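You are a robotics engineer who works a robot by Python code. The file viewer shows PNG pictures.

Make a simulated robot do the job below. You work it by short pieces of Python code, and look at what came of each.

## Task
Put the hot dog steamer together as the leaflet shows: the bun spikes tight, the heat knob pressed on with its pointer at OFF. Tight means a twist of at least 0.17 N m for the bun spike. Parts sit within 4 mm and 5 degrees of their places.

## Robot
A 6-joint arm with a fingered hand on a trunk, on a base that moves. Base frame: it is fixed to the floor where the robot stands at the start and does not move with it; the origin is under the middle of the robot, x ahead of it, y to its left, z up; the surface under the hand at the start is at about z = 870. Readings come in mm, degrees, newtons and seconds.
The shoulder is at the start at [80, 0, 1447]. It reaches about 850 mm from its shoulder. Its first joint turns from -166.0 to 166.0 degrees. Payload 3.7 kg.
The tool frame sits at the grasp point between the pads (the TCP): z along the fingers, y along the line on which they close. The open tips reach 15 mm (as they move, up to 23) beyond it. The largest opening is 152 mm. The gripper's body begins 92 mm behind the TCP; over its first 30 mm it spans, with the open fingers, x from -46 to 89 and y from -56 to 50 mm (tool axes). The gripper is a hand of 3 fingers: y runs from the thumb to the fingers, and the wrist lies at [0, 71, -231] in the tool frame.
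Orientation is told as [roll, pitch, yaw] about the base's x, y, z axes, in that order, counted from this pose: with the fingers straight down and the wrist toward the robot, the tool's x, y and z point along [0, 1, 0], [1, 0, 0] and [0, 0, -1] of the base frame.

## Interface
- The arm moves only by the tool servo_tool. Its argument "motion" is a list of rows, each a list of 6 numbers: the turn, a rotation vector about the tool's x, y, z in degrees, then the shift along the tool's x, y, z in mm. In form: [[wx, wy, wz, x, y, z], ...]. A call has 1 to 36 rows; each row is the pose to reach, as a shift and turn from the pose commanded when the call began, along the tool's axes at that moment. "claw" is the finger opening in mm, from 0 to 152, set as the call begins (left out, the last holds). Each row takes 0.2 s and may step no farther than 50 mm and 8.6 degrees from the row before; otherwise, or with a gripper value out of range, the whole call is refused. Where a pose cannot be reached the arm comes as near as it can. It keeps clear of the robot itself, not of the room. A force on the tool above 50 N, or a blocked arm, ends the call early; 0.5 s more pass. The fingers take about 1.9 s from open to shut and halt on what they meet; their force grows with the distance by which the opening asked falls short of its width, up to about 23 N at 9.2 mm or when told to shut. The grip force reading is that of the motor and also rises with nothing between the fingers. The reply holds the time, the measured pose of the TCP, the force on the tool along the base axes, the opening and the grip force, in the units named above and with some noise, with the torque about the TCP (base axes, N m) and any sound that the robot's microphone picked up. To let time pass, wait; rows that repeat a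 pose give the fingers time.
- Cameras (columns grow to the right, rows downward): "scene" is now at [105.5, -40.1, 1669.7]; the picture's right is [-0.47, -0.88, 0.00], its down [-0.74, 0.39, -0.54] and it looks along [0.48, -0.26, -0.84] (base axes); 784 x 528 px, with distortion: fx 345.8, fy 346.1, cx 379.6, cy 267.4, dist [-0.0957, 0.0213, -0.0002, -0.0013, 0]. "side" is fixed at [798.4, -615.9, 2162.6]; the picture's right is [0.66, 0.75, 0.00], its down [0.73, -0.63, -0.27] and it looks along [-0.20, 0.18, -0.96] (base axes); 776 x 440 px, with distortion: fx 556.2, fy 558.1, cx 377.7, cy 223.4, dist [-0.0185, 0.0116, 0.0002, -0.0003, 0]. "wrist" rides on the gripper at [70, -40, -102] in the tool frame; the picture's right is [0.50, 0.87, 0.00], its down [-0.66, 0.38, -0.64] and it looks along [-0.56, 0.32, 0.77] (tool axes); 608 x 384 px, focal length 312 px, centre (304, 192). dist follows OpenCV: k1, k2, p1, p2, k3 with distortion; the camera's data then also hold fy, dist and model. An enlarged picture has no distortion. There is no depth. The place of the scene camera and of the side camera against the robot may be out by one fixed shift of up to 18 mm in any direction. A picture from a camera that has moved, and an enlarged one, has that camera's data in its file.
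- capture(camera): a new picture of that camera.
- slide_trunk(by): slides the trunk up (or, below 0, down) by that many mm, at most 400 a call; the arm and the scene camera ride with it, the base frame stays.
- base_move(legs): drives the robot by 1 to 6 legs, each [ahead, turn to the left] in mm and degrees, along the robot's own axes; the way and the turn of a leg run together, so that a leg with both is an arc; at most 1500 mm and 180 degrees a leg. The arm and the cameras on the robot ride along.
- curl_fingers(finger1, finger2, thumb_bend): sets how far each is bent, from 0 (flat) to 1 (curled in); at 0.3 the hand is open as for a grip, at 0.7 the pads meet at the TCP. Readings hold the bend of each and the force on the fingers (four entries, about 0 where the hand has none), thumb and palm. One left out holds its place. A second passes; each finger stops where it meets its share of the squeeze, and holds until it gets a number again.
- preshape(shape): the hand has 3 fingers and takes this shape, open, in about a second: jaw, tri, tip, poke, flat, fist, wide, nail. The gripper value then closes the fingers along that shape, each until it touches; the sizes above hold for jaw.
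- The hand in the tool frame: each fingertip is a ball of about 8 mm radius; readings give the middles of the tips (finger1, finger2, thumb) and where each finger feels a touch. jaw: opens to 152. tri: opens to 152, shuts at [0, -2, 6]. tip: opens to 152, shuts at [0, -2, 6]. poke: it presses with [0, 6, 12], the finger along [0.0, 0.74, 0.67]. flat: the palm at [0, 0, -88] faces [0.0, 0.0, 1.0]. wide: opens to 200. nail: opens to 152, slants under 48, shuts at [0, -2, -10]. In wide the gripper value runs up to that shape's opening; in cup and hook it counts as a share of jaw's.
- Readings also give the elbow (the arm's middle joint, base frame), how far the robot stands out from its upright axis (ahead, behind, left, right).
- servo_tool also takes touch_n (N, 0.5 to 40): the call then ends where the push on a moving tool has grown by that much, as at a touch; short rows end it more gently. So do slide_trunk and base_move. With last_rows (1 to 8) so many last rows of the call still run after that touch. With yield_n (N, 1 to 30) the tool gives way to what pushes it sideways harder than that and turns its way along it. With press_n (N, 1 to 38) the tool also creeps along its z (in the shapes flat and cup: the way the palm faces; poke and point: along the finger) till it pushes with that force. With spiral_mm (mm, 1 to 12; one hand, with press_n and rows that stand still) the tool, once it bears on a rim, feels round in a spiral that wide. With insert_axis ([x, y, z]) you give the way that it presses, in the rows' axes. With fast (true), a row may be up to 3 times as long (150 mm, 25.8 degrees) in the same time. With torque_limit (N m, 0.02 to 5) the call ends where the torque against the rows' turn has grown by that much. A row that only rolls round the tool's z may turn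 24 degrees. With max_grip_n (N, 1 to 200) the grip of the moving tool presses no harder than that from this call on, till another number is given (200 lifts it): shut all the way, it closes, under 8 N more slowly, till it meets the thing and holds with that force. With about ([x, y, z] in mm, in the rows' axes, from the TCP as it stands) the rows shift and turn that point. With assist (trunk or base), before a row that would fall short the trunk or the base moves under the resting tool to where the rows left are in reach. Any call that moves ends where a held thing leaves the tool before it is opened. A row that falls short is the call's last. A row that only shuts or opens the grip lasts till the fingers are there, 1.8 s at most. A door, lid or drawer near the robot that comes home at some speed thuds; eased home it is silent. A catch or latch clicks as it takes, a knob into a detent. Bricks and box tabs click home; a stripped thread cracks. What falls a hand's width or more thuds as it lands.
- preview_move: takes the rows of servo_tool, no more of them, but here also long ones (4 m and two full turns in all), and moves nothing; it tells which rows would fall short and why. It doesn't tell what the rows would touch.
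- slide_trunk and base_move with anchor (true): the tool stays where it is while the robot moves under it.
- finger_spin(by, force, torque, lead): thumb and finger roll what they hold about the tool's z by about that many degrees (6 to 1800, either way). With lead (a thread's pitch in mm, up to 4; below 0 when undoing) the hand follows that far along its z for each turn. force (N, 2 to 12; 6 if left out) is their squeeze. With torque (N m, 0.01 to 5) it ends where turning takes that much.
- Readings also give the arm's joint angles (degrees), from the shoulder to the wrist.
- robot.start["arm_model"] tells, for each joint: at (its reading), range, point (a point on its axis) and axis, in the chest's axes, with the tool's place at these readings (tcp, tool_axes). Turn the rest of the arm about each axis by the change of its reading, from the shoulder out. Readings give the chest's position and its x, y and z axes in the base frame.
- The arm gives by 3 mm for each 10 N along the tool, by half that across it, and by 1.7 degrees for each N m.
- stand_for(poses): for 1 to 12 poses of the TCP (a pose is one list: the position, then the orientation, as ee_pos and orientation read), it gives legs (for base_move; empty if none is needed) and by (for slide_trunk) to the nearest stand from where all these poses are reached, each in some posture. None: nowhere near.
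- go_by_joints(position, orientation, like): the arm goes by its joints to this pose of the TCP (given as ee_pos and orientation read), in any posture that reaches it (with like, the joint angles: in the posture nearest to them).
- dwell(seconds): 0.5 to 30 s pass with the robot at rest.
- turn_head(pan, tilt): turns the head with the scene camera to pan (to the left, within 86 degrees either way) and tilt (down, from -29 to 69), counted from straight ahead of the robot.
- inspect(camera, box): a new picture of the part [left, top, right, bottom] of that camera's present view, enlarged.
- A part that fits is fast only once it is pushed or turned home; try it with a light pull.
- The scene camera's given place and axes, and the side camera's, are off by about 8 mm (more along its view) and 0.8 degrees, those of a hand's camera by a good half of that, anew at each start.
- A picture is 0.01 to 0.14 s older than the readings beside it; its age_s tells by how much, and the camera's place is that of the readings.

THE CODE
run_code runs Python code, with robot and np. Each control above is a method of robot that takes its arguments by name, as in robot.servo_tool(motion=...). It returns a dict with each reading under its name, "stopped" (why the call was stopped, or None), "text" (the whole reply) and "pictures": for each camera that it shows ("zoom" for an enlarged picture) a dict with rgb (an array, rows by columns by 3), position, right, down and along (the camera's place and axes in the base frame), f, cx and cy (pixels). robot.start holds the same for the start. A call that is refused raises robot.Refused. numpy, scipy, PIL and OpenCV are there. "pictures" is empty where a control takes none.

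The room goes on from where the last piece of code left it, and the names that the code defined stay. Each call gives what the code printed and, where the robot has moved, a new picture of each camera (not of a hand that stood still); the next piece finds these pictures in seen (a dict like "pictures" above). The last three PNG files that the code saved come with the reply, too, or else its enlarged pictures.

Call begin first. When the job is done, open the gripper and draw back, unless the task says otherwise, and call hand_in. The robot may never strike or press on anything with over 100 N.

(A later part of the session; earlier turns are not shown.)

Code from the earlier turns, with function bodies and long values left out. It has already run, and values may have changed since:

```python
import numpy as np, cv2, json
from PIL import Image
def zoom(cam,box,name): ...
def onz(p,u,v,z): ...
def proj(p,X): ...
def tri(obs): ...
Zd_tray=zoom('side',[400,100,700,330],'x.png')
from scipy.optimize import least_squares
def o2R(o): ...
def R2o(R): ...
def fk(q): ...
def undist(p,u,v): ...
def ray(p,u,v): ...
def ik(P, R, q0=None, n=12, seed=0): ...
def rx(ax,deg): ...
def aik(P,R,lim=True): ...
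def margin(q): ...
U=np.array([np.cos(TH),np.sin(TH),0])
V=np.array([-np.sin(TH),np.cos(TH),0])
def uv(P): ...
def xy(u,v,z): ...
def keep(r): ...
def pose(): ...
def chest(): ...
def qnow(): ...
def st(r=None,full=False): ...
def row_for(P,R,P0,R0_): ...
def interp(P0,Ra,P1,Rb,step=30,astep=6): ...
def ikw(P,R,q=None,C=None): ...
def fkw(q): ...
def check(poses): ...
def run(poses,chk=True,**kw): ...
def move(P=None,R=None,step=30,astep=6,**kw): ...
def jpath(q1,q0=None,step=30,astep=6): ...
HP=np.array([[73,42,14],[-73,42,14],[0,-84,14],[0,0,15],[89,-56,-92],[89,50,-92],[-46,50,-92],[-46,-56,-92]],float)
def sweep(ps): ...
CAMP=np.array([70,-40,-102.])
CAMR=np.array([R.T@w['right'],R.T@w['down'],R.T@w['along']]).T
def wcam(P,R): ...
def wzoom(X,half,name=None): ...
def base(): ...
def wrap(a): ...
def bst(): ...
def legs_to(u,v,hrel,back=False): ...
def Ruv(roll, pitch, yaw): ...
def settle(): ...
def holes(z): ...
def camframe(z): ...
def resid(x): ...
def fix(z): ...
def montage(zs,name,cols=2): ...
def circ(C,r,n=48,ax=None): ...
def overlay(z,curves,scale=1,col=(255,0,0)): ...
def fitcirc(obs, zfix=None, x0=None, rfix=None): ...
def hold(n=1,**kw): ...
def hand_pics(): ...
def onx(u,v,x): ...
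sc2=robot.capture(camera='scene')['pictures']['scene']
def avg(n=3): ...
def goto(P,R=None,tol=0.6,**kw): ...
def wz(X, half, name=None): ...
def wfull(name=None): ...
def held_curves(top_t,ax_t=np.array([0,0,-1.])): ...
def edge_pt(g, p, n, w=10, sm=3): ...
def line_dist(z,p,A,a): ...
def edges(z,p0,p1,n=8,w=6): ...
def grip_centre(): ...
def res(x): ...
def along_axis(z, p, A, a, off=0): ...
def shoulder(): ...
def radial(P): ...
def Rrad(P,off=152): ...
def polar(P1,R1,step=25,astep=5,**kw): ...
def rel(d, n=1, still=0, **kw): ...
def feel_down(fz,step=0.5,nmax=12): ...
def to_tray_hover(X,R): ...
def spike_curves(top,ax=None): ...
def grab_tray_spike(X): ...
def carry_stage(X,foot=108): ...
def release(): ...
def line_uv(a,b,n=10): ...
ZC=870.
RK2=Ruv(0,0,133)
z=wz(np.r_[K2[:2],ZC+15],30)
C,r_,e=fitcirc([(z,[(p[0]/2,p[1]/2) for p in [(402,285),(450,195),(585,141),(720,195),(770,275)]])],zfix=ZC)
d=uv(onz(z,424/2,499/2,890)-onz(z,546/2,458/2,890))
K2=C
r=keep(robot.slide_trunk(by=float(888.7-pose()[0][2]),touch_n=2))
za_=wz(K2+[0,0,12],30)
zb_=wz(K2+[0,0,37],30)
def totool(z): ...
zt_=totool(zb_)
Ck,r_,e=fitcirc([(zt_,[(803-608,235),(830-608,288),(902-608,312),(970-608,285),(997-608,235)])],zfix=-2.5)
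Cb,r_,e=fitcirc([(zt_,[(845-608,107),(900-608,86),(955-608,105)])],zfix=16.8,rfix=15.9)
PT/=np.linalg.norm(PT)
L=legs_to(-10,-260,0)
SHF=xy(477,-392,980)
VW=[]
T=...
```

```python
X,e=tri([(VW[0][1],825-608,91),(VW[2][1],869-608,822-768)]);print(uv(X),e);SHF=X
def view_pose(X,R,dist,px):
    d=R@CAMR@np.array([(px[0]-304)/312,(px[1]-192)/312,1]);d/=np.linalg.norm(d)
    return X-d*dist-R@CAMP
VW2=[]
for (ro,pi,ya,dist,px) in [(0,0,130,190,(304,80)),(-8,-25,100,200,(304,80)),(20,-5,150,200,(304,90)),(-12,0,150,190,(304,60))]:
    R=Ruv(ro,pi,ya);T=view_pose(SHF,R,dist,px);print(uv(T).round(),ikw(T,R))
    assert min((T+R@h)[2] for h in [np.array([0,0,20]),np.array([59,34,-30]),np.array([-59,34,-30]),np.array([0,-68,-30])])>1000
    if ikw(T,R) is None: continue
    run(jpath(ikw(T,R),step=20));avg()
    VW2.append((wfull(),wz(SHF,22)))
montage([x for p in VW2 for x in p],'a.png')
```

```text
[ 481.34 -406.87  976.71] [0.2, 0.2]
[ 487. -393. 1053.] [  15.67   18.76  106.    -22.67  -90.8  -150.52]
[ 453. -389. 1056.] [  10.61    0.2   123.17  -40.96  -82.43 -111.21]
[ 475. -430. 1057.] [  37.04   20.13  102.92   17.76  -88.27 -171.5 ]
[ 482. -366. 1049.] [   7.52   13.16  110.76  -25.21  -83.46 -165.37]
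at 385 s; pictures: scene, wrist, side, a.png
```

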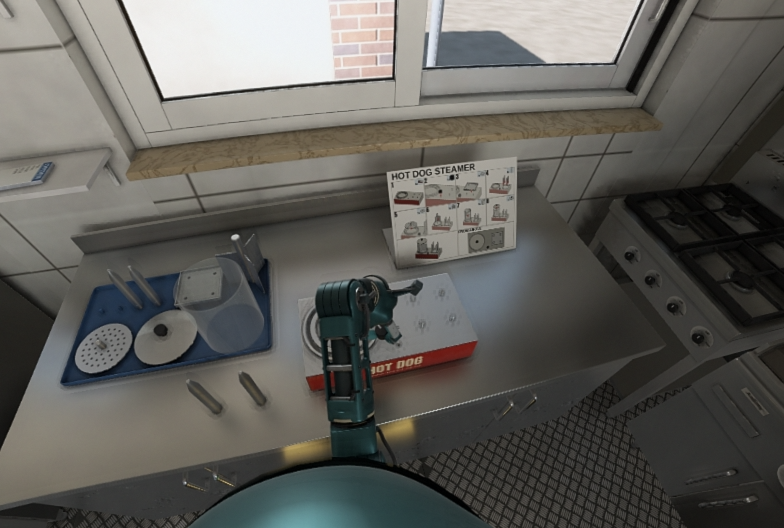

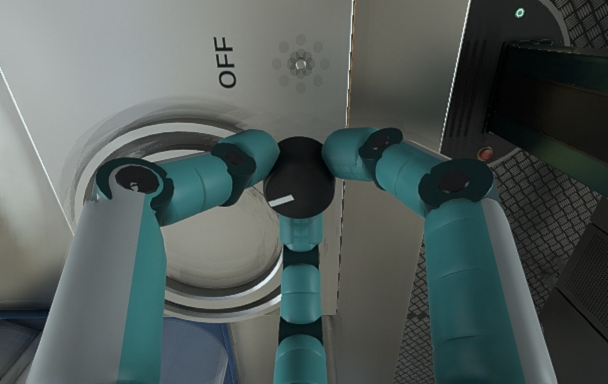

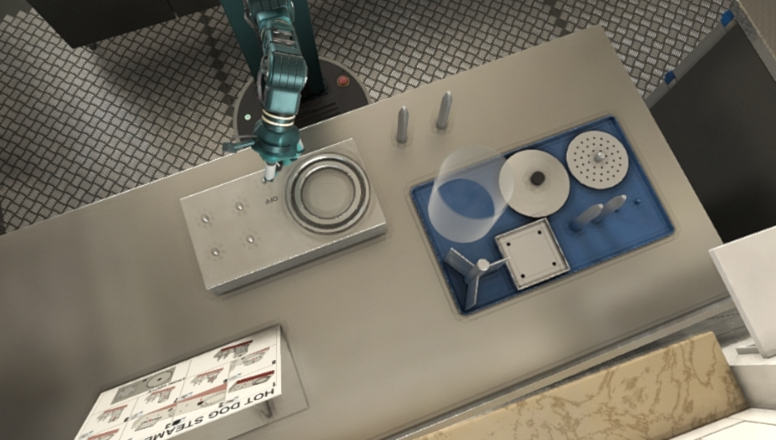

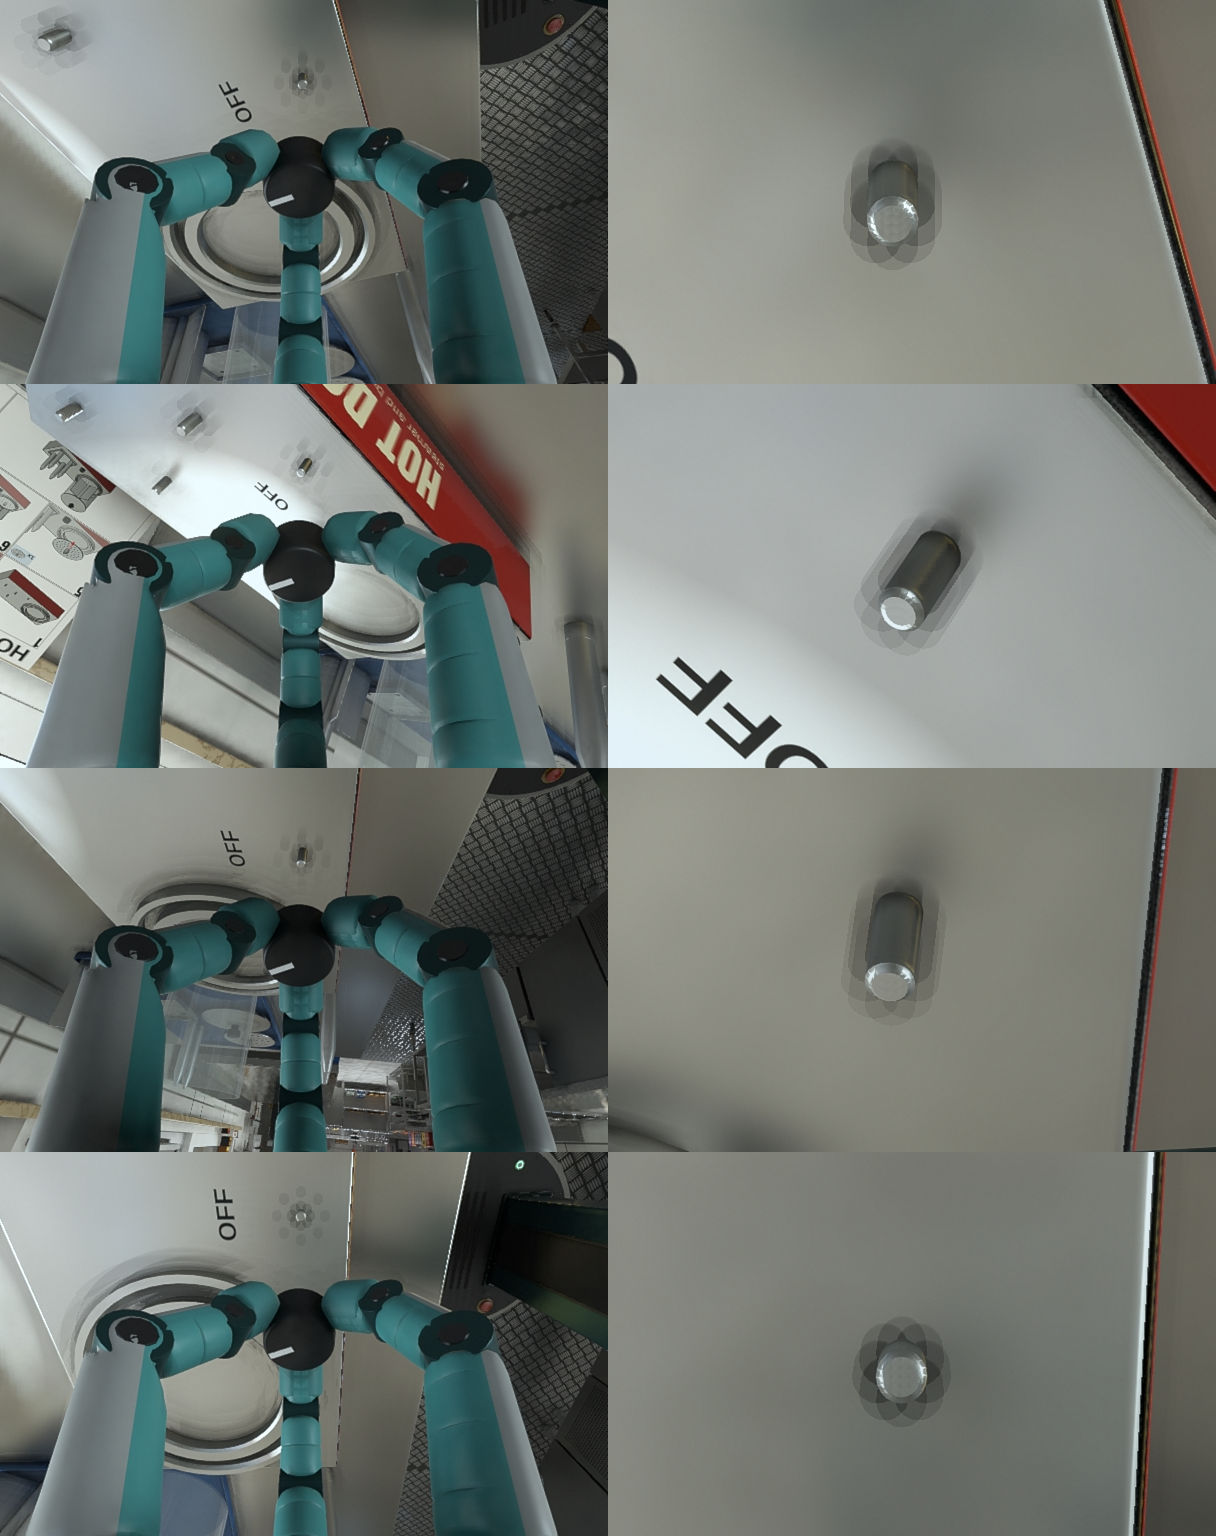

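```python
ob=[(VW[0][1],825-608,94),(VW[2][1],869-608,826-768),(VW2[0][1],893-608,222),(VW2[1][1],898-608,612-384),(VW2[2][1],890-608,986-768),(VW2[3][1],902-608,1377-1152)]
X,e=tri(ob);print(uv(X),e);SHF=X
print('dia',np.linalg.norm(onz(VW2[3][1],877-608,225,X[2])-onz(VW2[3][1],927-608,225,X[2])))
B,e=tri([(VW2[1][1],940-608,548-384),(VW2[2][1],899-608,910-768),(VW2[0][1],893-608,183)]);print('foot',uv(B),e)
ZD=B[2]
f=VW2[3][0]
a=onz(f,352,5,ZD);b=onz(f,337,314,ZD);d=uv(b-a);print('front edge',uv(a),uv(b),np.degrees(np.arctan2(d[1],d[0]))-90)
a=onz(f,229,90,ZD);b=onz(f,224,37,ZD);print('OFF',uv(a),uv(b),uv((a+b)/2-SHF))
f=VW2[0][0]
a=onz(f,335,3,ZD);b=onz(f,404,268,ZD);d=uv(b-a);print('front edge',uv(a),uv(b),np.degrees(np.arctan2(d[1],d[0]))-90)
zk=wz(pose()[0]+pose()[1]@np.array([0,0,6]),25);zt_=totool(zk)
Image.fromarray(overlay(zt_,[circ(np.array([0,1.2,-2.5]),14.8),circ(np.array([0,1.2,16.8]),15.9)],2)).save('a.png')
print(grip_centre())
```

```text
[ 481.42 -406.41  976.72] [0.4, 0.2, 0.2, 0.5, 0.6, 0.7]
dia 5.833796159541075
foot [ 481.99 -405.99  962.77] [0.1, 0.2, 0.2]
front edge [ 451.75 -436.32  962.77] [ 447.51 -184.92  962.77] 0.966493011488339
OFF [ 526.59 -389.85  962.77] [ 526.13 -420.04  962.77] [ 44.94   1.46 -13.95]
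front edge [ 451.76 -437.49  962.77] [ 451.58 -188.02  962.77] 0.04227442541294124
(array([-1.21,  0.57,  5.3 ]), np.float64(19.98384946772745))
at 385 s; pictures: a.png
```

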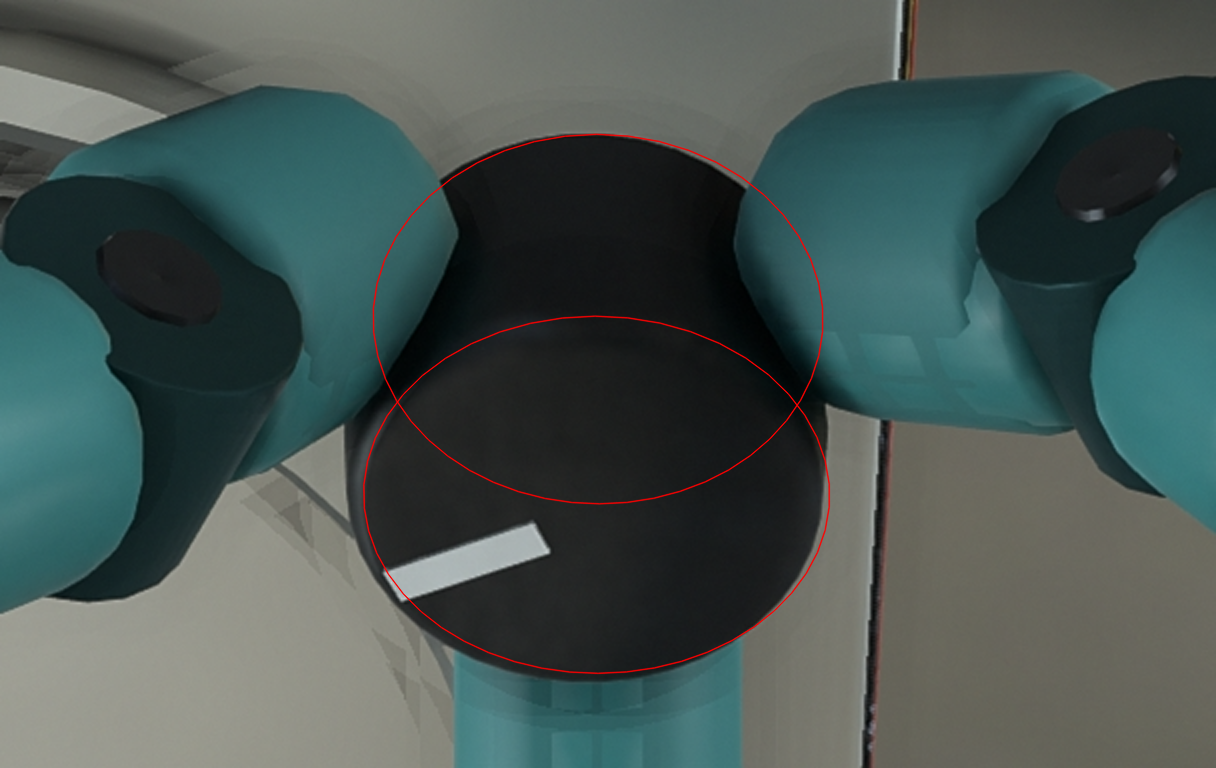

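```python
Ck,r_,e=fitcirc([(zt_,[(p[0]/2,p[1]/2) for p in [(356,530),(420,630),(590,681),(760,618),(822,510)]])],zfix=-2.5);print(Ck,r_,e)
Cb,r_,e=fitcirc([(zt_,[(p[0]/2,p[1]/2) for p in [(445,177),(590,134),(742,187)]])],zfix=16.8,rfix=15.9);print(Cb,r_,e)
PT=onz(zt_,393/2,587/2,-3.2)-onz(zt_,542/2,537/2,-3.2);PT/=np.linalg.norm(PT)
KB=np.array([Cb[0],Cb[1],16.8])
d=uv(Ruv(0,0,130)@PT);yawk=130+0.7-np.degrees(np.arctan2(d[1],d[0]));print('yaw',yawk)
RKf=Ruv(0,0,yawk)
T=SHF-RKf@KB
st(move(T+[0,0,30],RKf,step=15))
st(goto(T+[0,0,5],RKf,tol=0.4,step=8))
print('err',uv(pose()[0]+pose()[1]@KB-SHF))
z=wz(SHF,30)
Image.fromarray(overlay(z,[circ(SHF,3),circ(np.r_[SHF[:2],ZD],3)],2)).save('a.png')
```

```text
[-0.85  0.83 -2.5 ] 14.936563990643808 0.22799245151638914
[-0.41  0.59 16.8 ] 15.9 0.078344179539787
yaw 127.07260418513553
t 386.6 stop None | P [307.8, -551.4, 1021.6] uv [ 481.4 -408.7] o [-0.1, 0.0, 106.9] F [0.8, 0.0, 0.5] T [0.02, 0.01, -0.02] gap 26.8 gf 16.2 ff [11.5, 16.3, 0.0, 0.1, 13.1, 0.0]
   extra {'touch': [[11.5, 7.1, 3.5], [-13.4, 7.9, 4.0], [-1.0, -15.0, 5.4]], "joints allow a turn about the tool's z of": [60.0, -20.0]}
t 393.9 stop None | P [309.1, -548.9, 998.17] uv [ 481.8 -405.9] o [0.4, -0.5, 106.4] F [-0.0, -0.03, -0.03] T [0.013, -0.007, 0.01] gap 26.3 gf 16.5 ff [10.7, 16.1, 0.1, 0.0, 13.2, 0.0]
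   extra {'mean force': [-0.0, -0.03, -0.03], 'touch': [[12.0, 8.3, 5.5], [-14.4, 7.4, 4.0], [-1.3, -15.2, 5.5]]}
err [0.12 1.29 4.65]
at 394 s; pictures: scene, wrist, side, a.png
```

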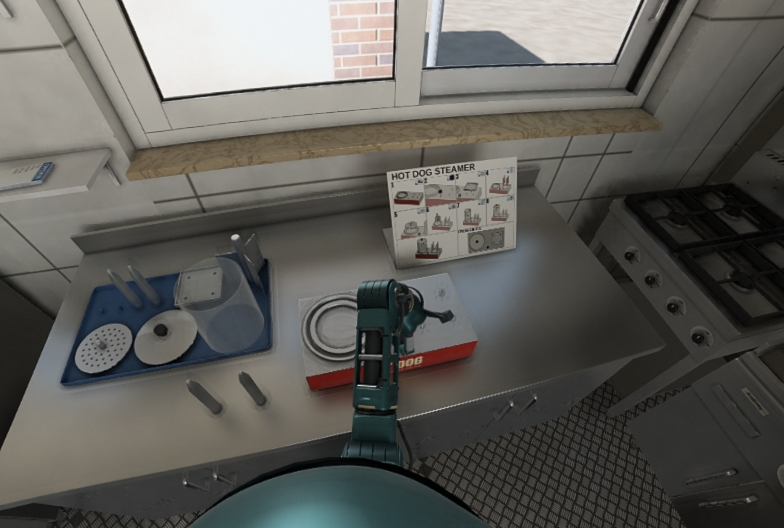

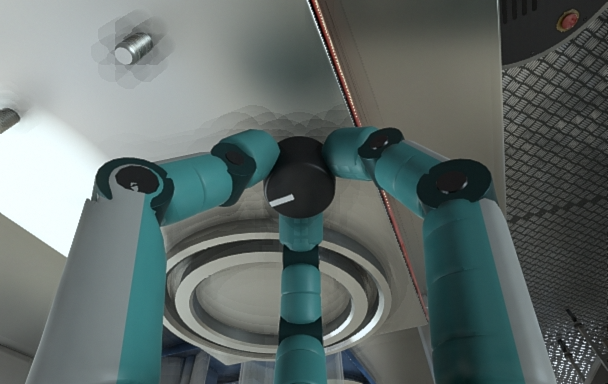

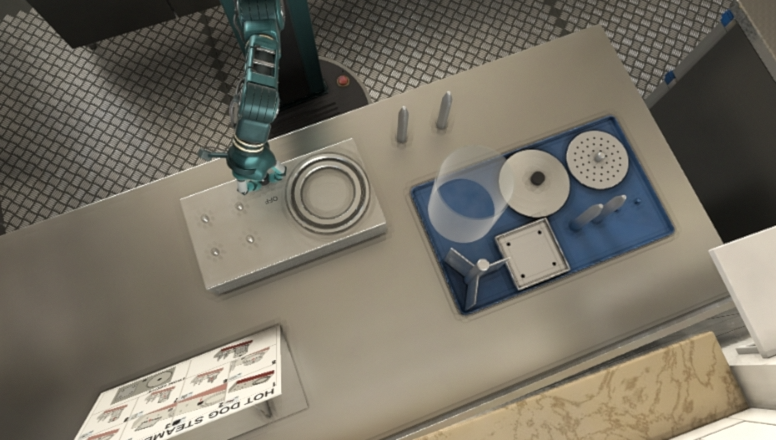

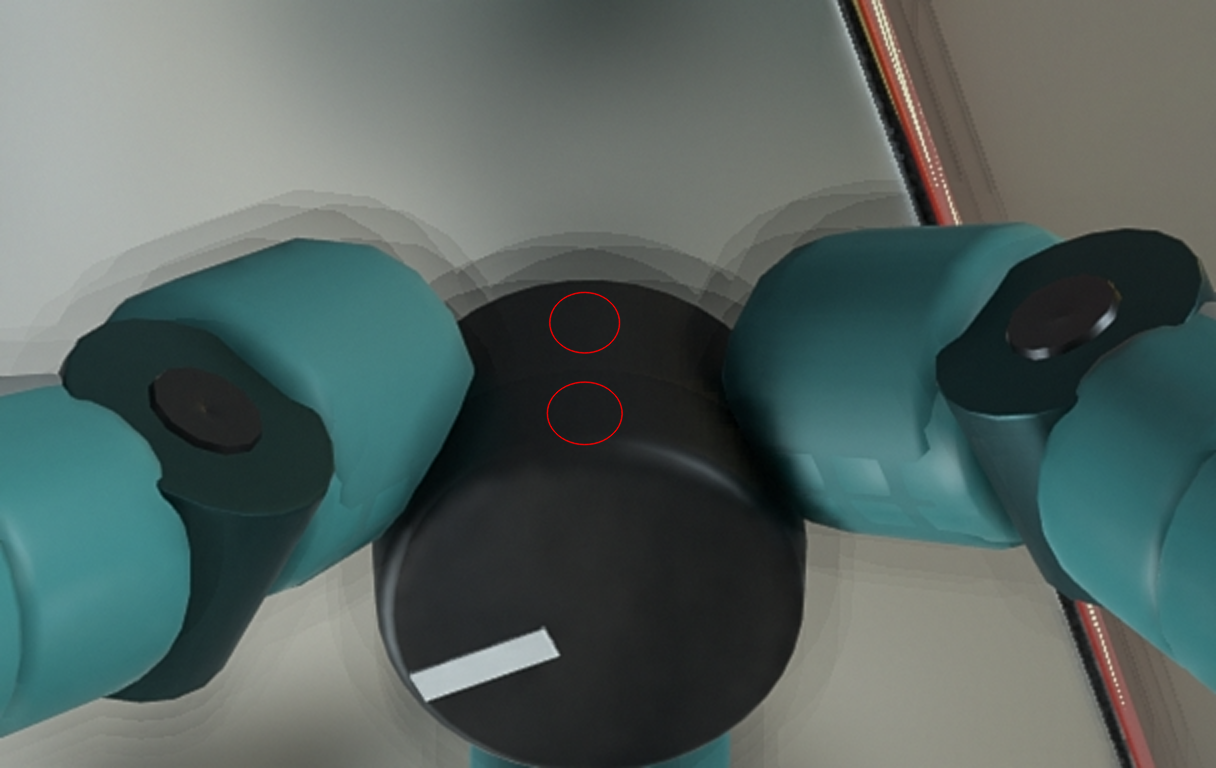

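```python
rel(-0.8*V)
r=rel([0,0,-12],n=16,touch_n=3);avg(2);st();print(r['stopped'])
P,R=pose();print('knob foot',uv(P+R@KB-SHF))
```

```text
t 398.9 stop None | P [308.75, -549.3, 991.75] uv [ 481.6 -406.4] o [0.4, -0.5, 106.4] F [-0.15, -1.6, -0.66] T [-0.01, 0.005, -0.01] gap 26.3 gf 16.2 ff [11.7, 15.6, 0.0, 0.0, 13.6, 0.0]
   extra {'mean force': [-0.15, -1.6, -0.66], 'touch': [[12.0, 8.0, 5.5], [-14.8, 8.7, 3.6], [-1.2, -14.9, 4.9]]}
stopped in row 14: the force on the tool changed by as much as was asked; the commanded pose now lies on the row's line, as far along as the tool got
knob foot [-0.06  0.79 -1.77]
at 399 s; pictures: scene, wrist, side
```

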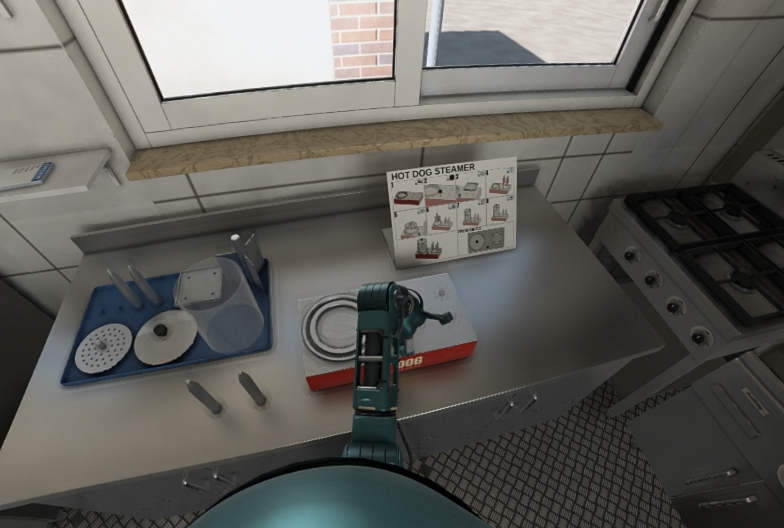

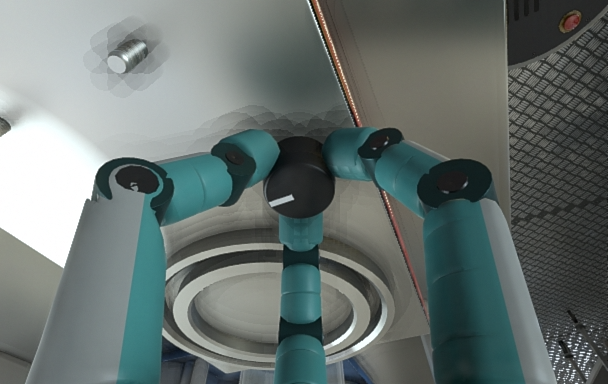

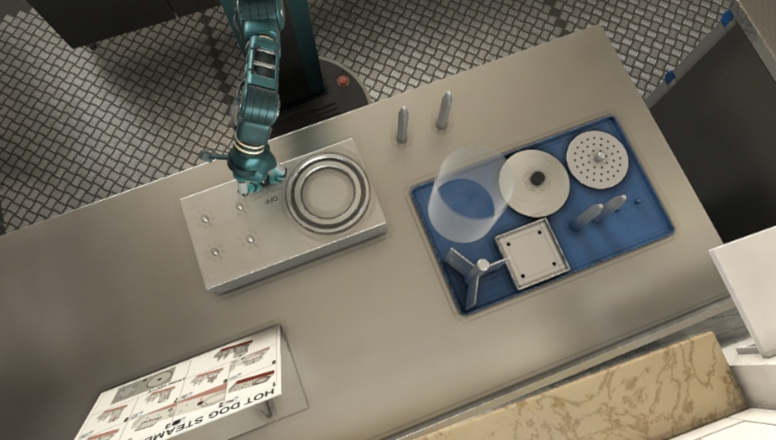

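```python
def sounds(r):
    return [l for l in r['text'].split('\n') if any(w in l.lower() for w in ('sound','click','hear','thud','crack','snap'))]
rel([0,-0.3,0])
for i in range(14):
    r=rel([0,0,-1],still=2);P,R=pose();F=r['mean force']
    print(i,uv(P+R@KB-SHF),F,r['wrist_torque'],r['finger forces'][:5],r['stopped'],sounds(r))
    if F[2]>14: break
```

```text
0 [-0.45  0.59 -2.02] [0.86, -1.45, -0.41] [-0.04, 0.02, 0.03] [11.3, 15.9, 0.0, 0.0, 14.4] None []
1 [-0.13  0.6  -3.42] [0.18, -1.82, 0.52] [-0.04, -0.01, -0.01] [11.9, 15.8, 0.0, 0.1, 14.8] None []
2 [-0.54 -0.06 -5.52] [0.28, -1.13, 0.3] [-0.03, 0.03, 0.0] [11.6, 16.0, 0.0, 0.0, 14.1] None []
3 [-0.25  0.34 -4.62] [1.5, -1.47, 0.52] [-0.04, 0.03, -0.03] [11.3, 16.8, 0.0, 0.0, 14.5] None []
4 [ 0.18  0.32 -7.22] [0.91, -0.7, 0.18] [-0.03, 0.01, -0.02] [11.9, 16.9, 0.0, 0.0, 14.3] None []
5 [ 0.31  0.26 -7.32] [0.49, -0.13, -0.17] [-0.02, -0.02, -0.02] [11.9, 17.0, 0.0, 0.0, 14.1] None []
6 [-0.31  1.63 -8.52] [0.06, -0.01, -0.01] [-0.01, -0.01, 0.02] [11.6, 17.1, 0.1, 0.1, 14.2] None []
7 [ -1.12   1.22 -10.22] [0.03, 0.21, -0.56] [-0.03, -0.01, -0.04] [11.6, 17.1, 0.1, 0.0, 14.2] None []
8 [-0.71  0.7  -9.82] [1.25, -0.57, 0.44] [-0.02, -0.02, -0.04] [11.0, 17.1, 0.1, 0.0, 14.4] None []
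9 [  0.19  -0.56 -11.52] [2.18, -1.03, 1.02] [-0.03, -0.01, -0.03] [10.8, 17.0, 0.0, 0.0, 14.5] None []
10 [ -0.29   0.43 -12.42] [2.1, -1.2, 0.79] [-0.04, 0.06, 0.01] [10.6, 17.3, 0.0, 0.0, 14.4] None ['heard: snap']
11 [ -0.19   0.32 -12.62] [1.91, -1.07, 2.83] [-0.05, 0.04, 0.01] [11.4, 17.1, 0.0, 0.0, 13.9] None []
12 [ -0.18   0.4  -12.72] [0.8, -2.06, 4.23] [-0.03, 0.03, -0.01] [11.4, 17.0, 0.0, 0.0, 14.8] None []
13 [ -0.37   0.33 -12.62] [1.41, -1.7, 5.89] [-0.04, 0.02, 0.0] [11.7, 17.2, 0.1, 0.0, 14.6] None []
at 415 s; pictures: scene, wrist, side
```

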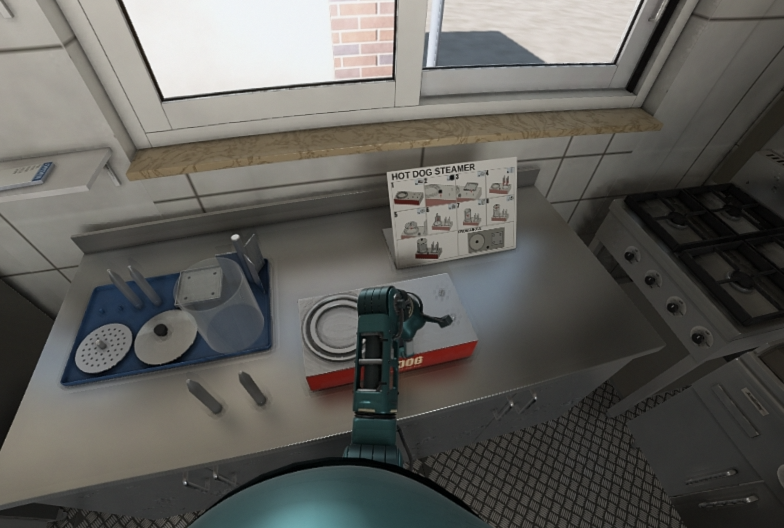

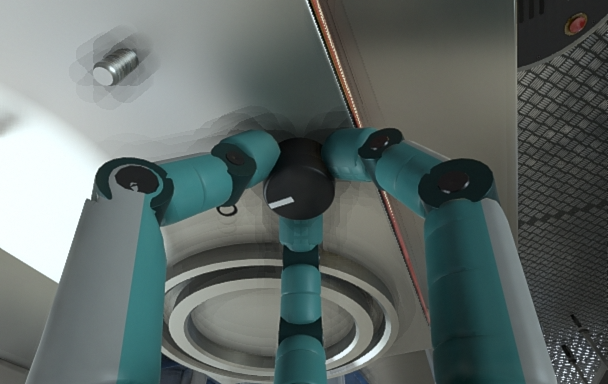

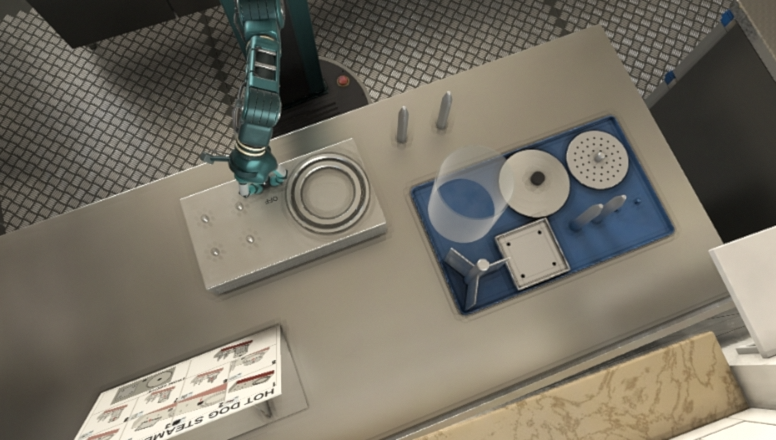

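```python
for dz in (-1,-1,2,1.5,1.5,1,1):
    r=rel([0,0,dz],still=2);P,R=pose();F=r['mean force']
    print(dz,uv(P+R@KB-SHF),F,r['stopped'],sounds(r))
    if F[2]<-2.5: break
r=rel([0,0,-1],still=2);print(r['mean force'])
hold(3,claw=40);hold(2,claw=60);avg(1);st()
rel([0,0,50],n=5);avg();st()
z=wz(np.r_[SHF[:2],975]+15*U,50)
Image.fromarray(overlay(z,[circ(np.r_[SHF[:2],984],14.8),circ(np.r_[SHF[:2],964],15.9)],2)).save('a.png')
```

```text
-1 [ -0.26   0.34 -12.72] [1.21, -2.45, 6.28] None []
-1 [ -0.26   0.34 -12.82] [0.69, -2.22, 7.88] None []
2 [ -0.31   0.3  -12.62] [1.31, -2.74, 4.63] None []
1.5 [ -0.28   0.21 -12.52] [1.75, -1.79, 3.09] None []
1.5 [ -0.35   0.31 -12.42] [1.36, -2.85, 0.84] None []
1 [ -0.35   0.31 -12.32] [2.18, -2.03, -0.69] None []
1 [ -1.28   0.45 -12.82] [2.1, -2.81, -2.6] None []
[1.54, -3.11, -1.44]
t 426.8 stop None | P [307.1, -548.5, 981.6] uv [ 479.7 -406.2] o [0.4, -0.2, 106.6] F [0.17, 0.27, -0.05] T [0.0, 0.0, -0.03] gap 60.5 gf 0.1 ff [0.0, 0.1, 0.0, 0.1, 0.1, 0.0]
   extra {'mean force': [0.17, 0.27, -0.05]}
t 429.7 stop None | P [307.5, -548.9, 1031.47] uv [ 480.3 -406.5] o [0.4, -0.2, 106.6] F [-0.05, -0.04, -0.12] T [0.007, 0.003, -0.003] gap 60.5 gf 0.0 ff [0.0, 0.1, 0.0, 0.0, 0.1, 0.0]
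   extra {'mean force': [-0.05, -0.04, -0.12]}
at 430 s; pictures: scene, wrist, side, a.png
```

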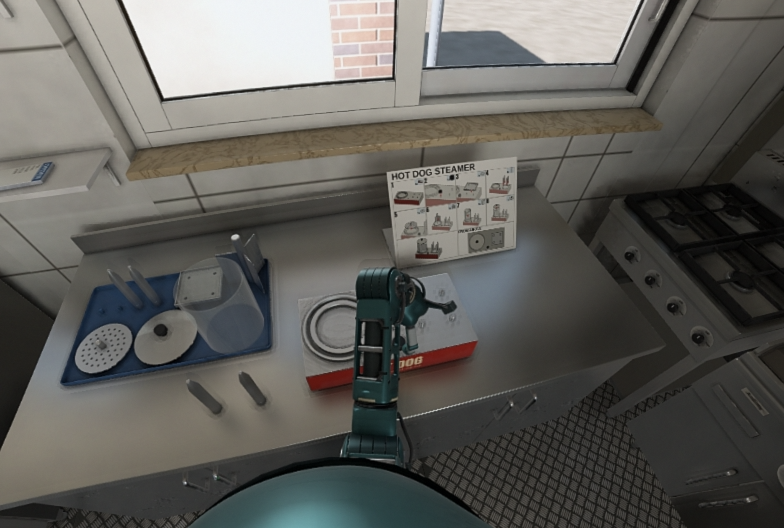

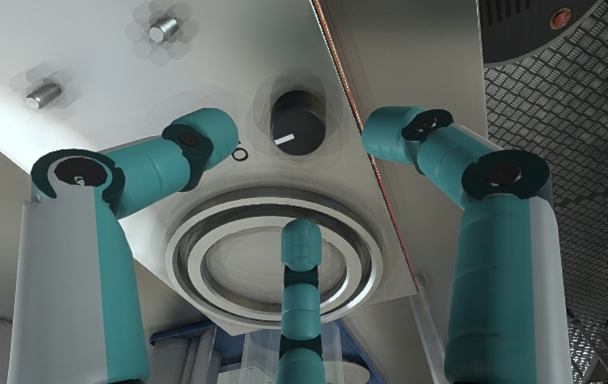

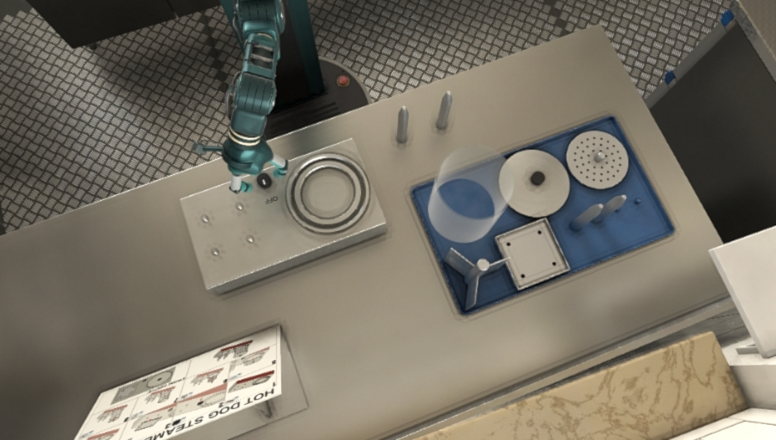

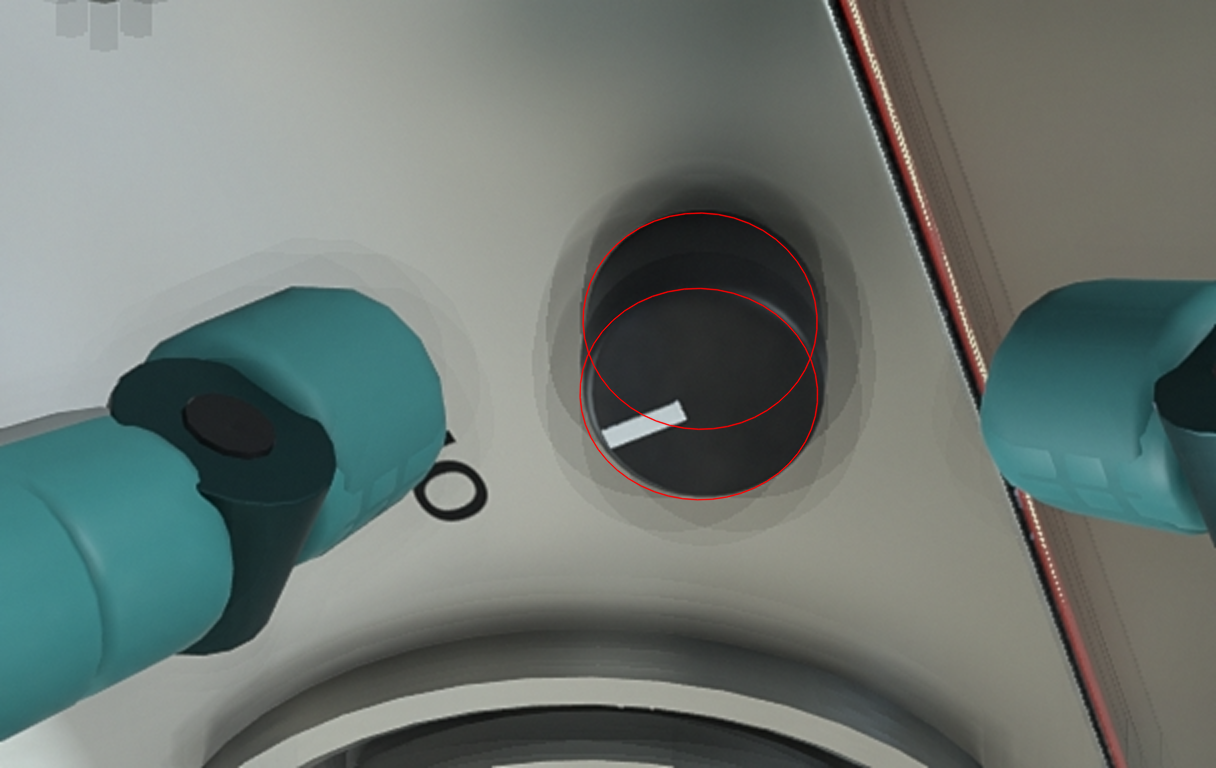

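```python
d=uv(onz(z,606/2,440/2,984)-onz(z,683/2,410/2,984));print('pointer',np.degrees(np.arctan2(d[1],d[0])))
hold(3,claw=150)
SC=xy(560,-510,980)
VS=[]
for (ro,pi,ya,dist,px) in [(0,-5,125,250,(304,120)),(-8,-22,100,250,(304,130)),(15,-8,135,250,(304,130)),(-12,0,135,240,(304,90))]:
    R=Ruv(ro,pi,ya);T=view_pose(SC,R,dist,px);q=ikw(T,R);print(uv(T).round(),q,min((T+R@h)[2] for h in HP))
    if q is None: continue
    ps=jpath(q,step=20);W=np.array([uv(P+R@h) for P,R in ps for h in HP]);assert W[:,2].min()>1000 and W[:,0].max()<700,(W.min(0),W.max(0))
    run(ps);avg()
    VS.append((wfull(),wz(SC,68)))
montage([p[1] for p in VS],'a.png')
```

```text
pointer 0.44614120205715346
[ 536. -540. 1099.] [  32.23   34.37   88.26  -14.15  -81.76 -156.45] 1077.8432019760896
[ 488. -522. 1080.] [  30.91   15.31  109.81  -27.38  -76.64 -128.06] 1033.8415369532652
[ 534. -577. 1081.] [  43.87   40.39   72.42   10.29  -76.29 -168.65] 1050.7814149004435
[ 558. -494. 1100.] [  20.75   32.81   88.78  -26.03  -79.29 -161.6 ] 1069.2606634406554
at 445 s; pictures: scene, wrist, side, a.png
```

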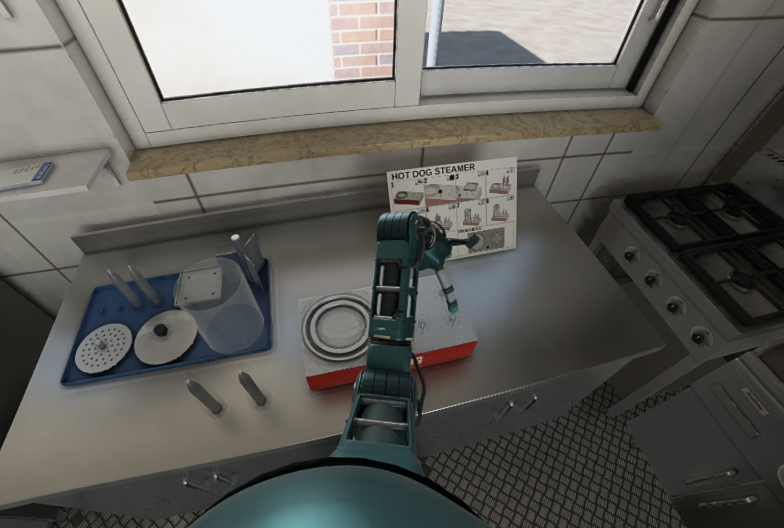

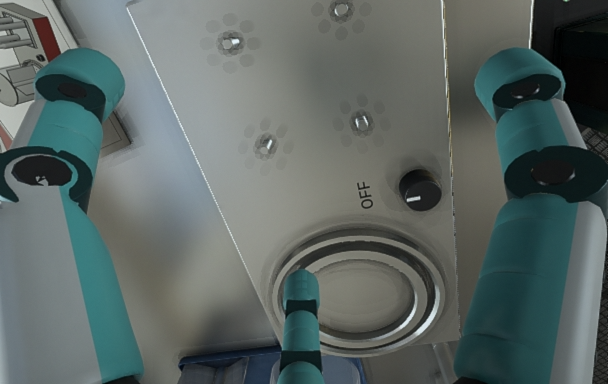

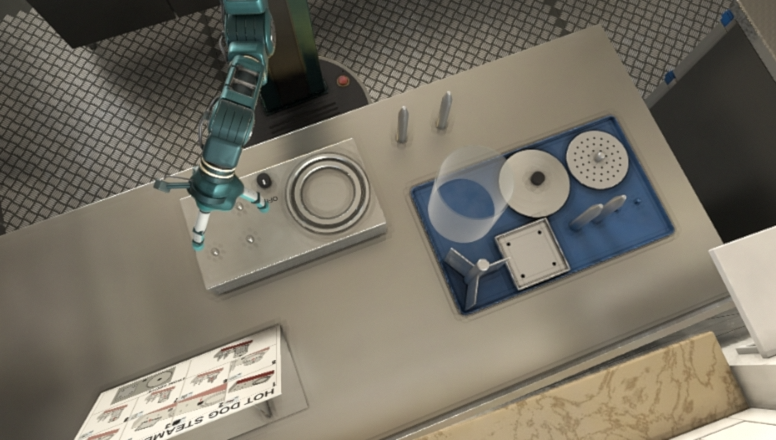

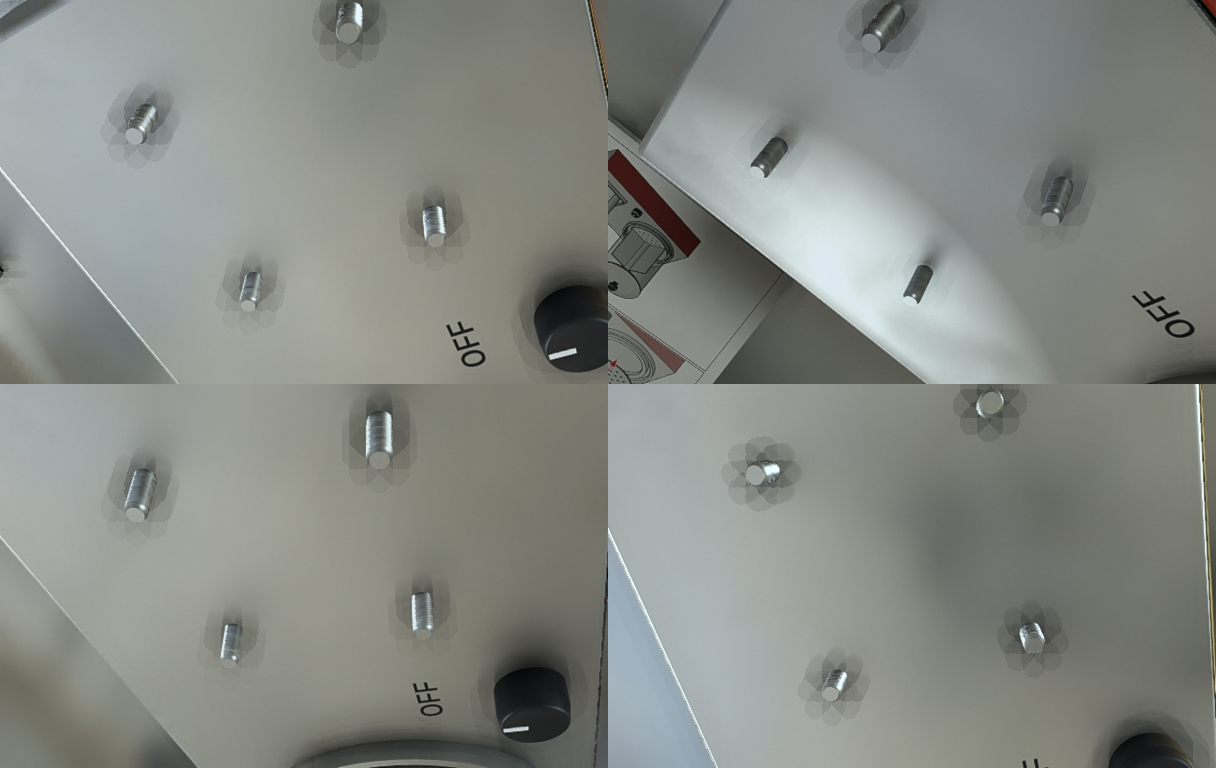

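```python
pp={'FL':[(435,240),(1051-608,219),(422,634-384),(1033-608,646-384)],
'FR':[(348,33),(871-608,44),(379,460-384),(990-608,403-384)],
'BL':[(248,305),(911-608,301),(229,661-384),(831-608,693-384)],
'BR':[(134,137),(757-608,173),(135,515-384),(755-608,475-384)]}
STUD={}
for k,ps in pp.items():
    X,e=tri([(VS[i][1],*p) for i,p in enumerate(ps)]);STUD[k]=X;print(k,uv(X),e)
SC=np.mean(list(STUD.values()),0);print(uv(SC))
d=uv(STUD['BL']+STUD['BR']-STUD['FL']-STUD['FR'])/2;d2=uv(STUD['FL']+STUD['BL']-STUD['FR']-STUD['BR'])/2
print(np.linalg.norm(d),np.degrees(np.arctan2(d[1],d[0])),np.linalg.norm(d2),np.degrees(np.arctan2(d2[1],d2[0]))-90)
RC=xy(558,-280,975)
VR=[]
for (ro,pi,ya,dist,px) in [(-10,0,150,270,(304,110)),(-8,-22,115,280,(304,130)),(15,-8,140,280,(304,130))]:
    R=Ruv(ro,pi,ya);T=view_pose(RC,R,dist,px);q=ikw(T,R);print(uv(T).round(),q,min((T+R@h)[2] for h in HP))
    if q is None: continue
    ps=jpath(q,step=20);W=np.array([uv(P+R@h) for P,R in ps for h in HP]);assert W[:,2].min()>1045 and W[:,0].max()<700,(W.min(0),W.max(0))
    run(ps);avg()
    VR.append((wfull(),wz(RC,110)))
montage([p[1] for p in VR],'a.png')
```

```text
FL [ 520.61 -475.51  981.65] [0.6, 0.5, 1.0, 0.4]
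FR [ 521.25 -555.56  982.38] [0.3, 0.8, 0.7, 0.7]
BL [ 600.25 -474.54  980.97] [0.3, 0.6, 0.8, 0.6]
BR [ 600.97 -554.52  982.1 ] [0.2, 0.7, 0.9, 0.7]
[ 560.77 -515.03  981.77]
79.69165967038958 0.7227811826277805 80.0226187859796 0.49023493943823837
[ 559. -289. 1121.] [  -2.76   30.23  100.34  -29.98  -93.69 -160.11] 1092.5849985310233
[ 476. -307. 1102.] [  -5.03    6.51  126.5   -46.62  -91.62 -122.51] 1056.6482926515987
[ 529. -368. 1097.] [  21.62   23.69  107.27   -0.78  -91.63 -152.4 ] 1065.6842853700662
at 457 s; pictures: scene, wrist, side, a.png
```

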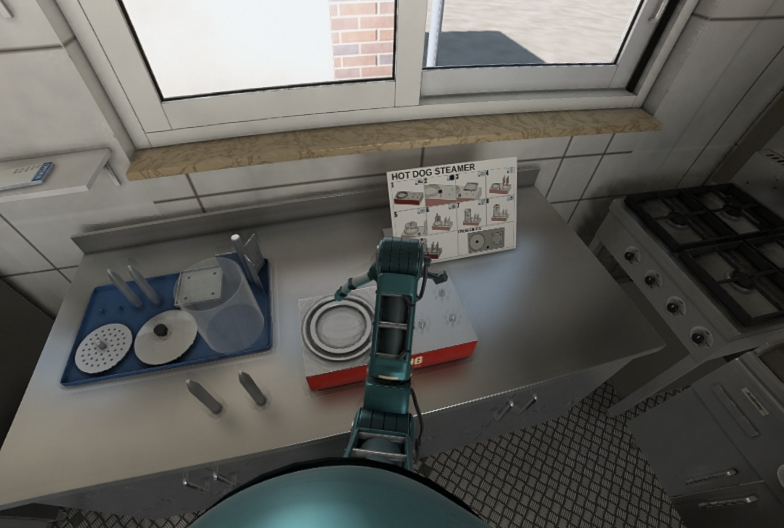

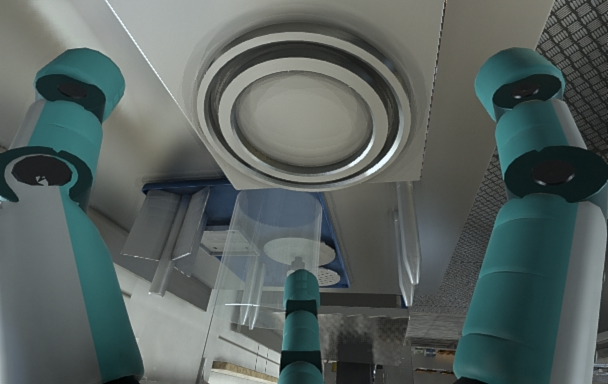

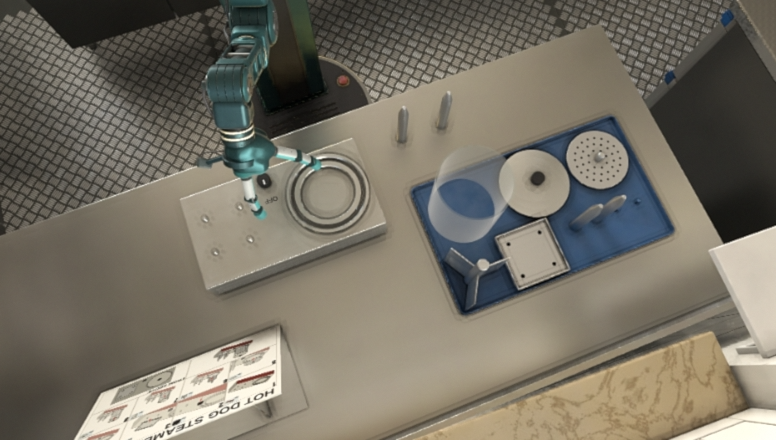

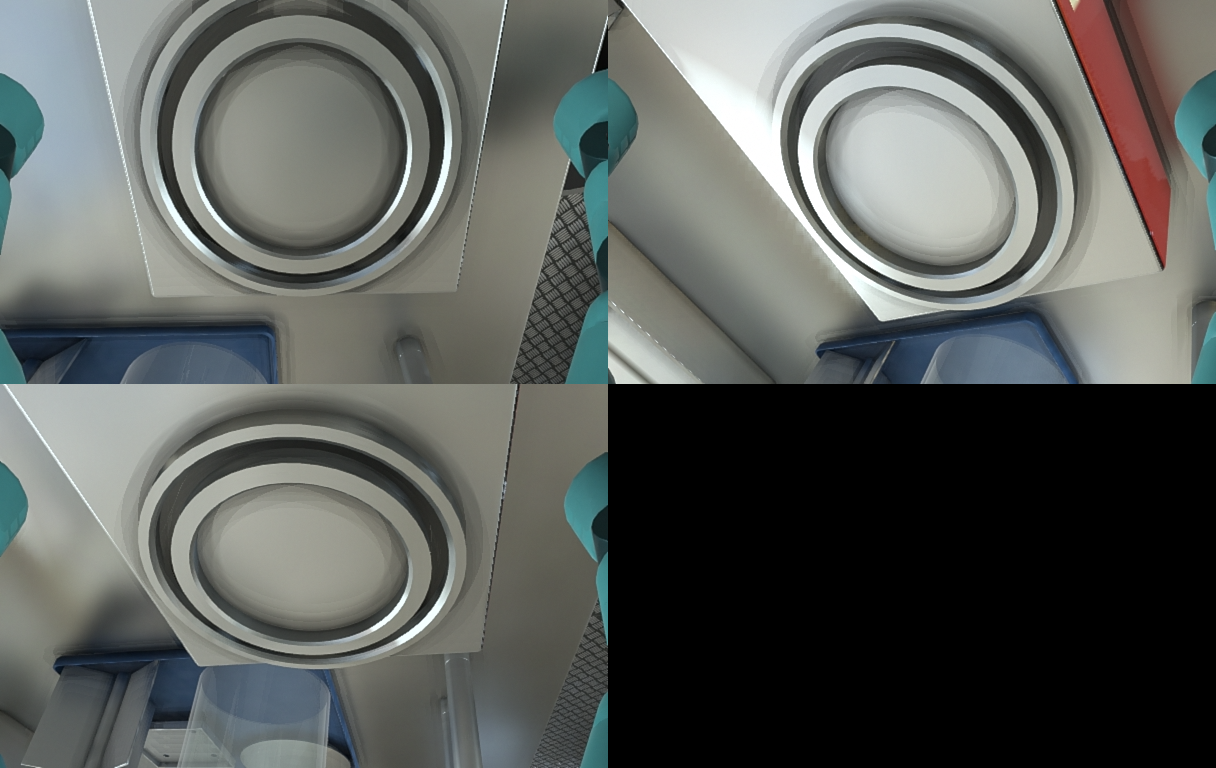

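```python
def refine_circle(zs,C,r,w=5,n=60,zfix=False,rfix=False,angs=None,minv=8):
    C=np.array(C,float)
    gs=[cv2.GaussianBlur(z['rgb'].astype(np.float32),(0,0),0.7) for z in zs]
    for it in range(3):
        ob=[]
        for z,g in zip(zs,gs):
            pts=circ(C,r,n)[:-1];pts2=circ(C,r+0.5,n)[:-1];pts3=circ(C,r,n)[1:]
            for a,b,c in zip(pts,pts2,pts3):
                p=proj(z,a);t=proj(z,c)-p;t/=np.linalg.norm(t);nn=np.array([-t[1],t[0]])
                if not(8<p[0]<g.shape[1]-8 and 8<p[1]<g.shape[0]-8): continue
                e,s=edge_pt(g,p,nn,w if it==0 else max(2.5,w/2),1)
                if s>minv: ob.append((z,e))
        O=np.array([ray(z,*p)[0] for z,p in ob]);D=np.array([ray(z,*p)[1] for z,p in ob])
        def res(x):
            zz=C[2] if zfix else x[2];X=O+D*((zz-O[:,2])/D[:,2])[:,None]
            return np.linalg.norm(X[:,:2]-x[:2],axis=1)-(r if rfix else x[3])
        o=least_squares(res,np.r_[C,r],loss='cauchy',f_scale=0.4)
        C=np.r_[o.x[:2],C[2] if zfix else o.x[2]];r=r if rfix else o.x[3]
    return C,r,float(np.median(np.abs(o.fun))),len(ob)
zs=[p[1] for p in VR]
C,r_,e=fitcirc([(zs[0],[(173,145),(300,15),(429,145),(300,273)]),(zs[1],[(799-608,135),(885-608,65),(1037-608,195),(955-608,289)]),(zs[2],[(171,550-384),(295,463-384),(431,560-384),(305,655-384)])],x0=975);print(uv(C),r_,e)
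C1,r1,e,n=refine_circle(zs,C,r_,4);print('inner ring outer edge',uv(C1),r1,e,n);RC=C1
for r0 in (61,64,83,86,92):
    C2,r2,e,n=refine_circle(zs,C1,r0,3);print(r0,uv(C2),r2,e,n)
zr1=wz(RC-75*V,28);zr2=wz(RC+75*V,28)
montage([overlay(zs[0],[circ(RC,r1)]),overlay(zs[2],[circ(RC,r1)]),zr1,zr2],'a.png')
```

```text
[ 557.97 -280.55  975.23] 73.47995829859556 0.8061005906370298
inner ring outer edge [ 558.04 -280.16  974.97] 73.84261158663988 0.2841428759040525 180
61 [ 557.85 -281.74  977.1 ] 60.63162066841715 0.28294073475090187 175
64 [ 558.04 -280.48  975.21] 63.616794557336746 0.2842726802616298 173
83 [ 558.17 -279.79  971.42] 83.09589876146855 0.2956582021646028 166
86 [ 558.08 -279.63  974.35] 86.13384689920723 0.220586969755189 167
92 [ 558.08 -280.35  975.1 ] 91.6347528251302 0.3145568516784607 163
at 457 s; pictures: a.png
```

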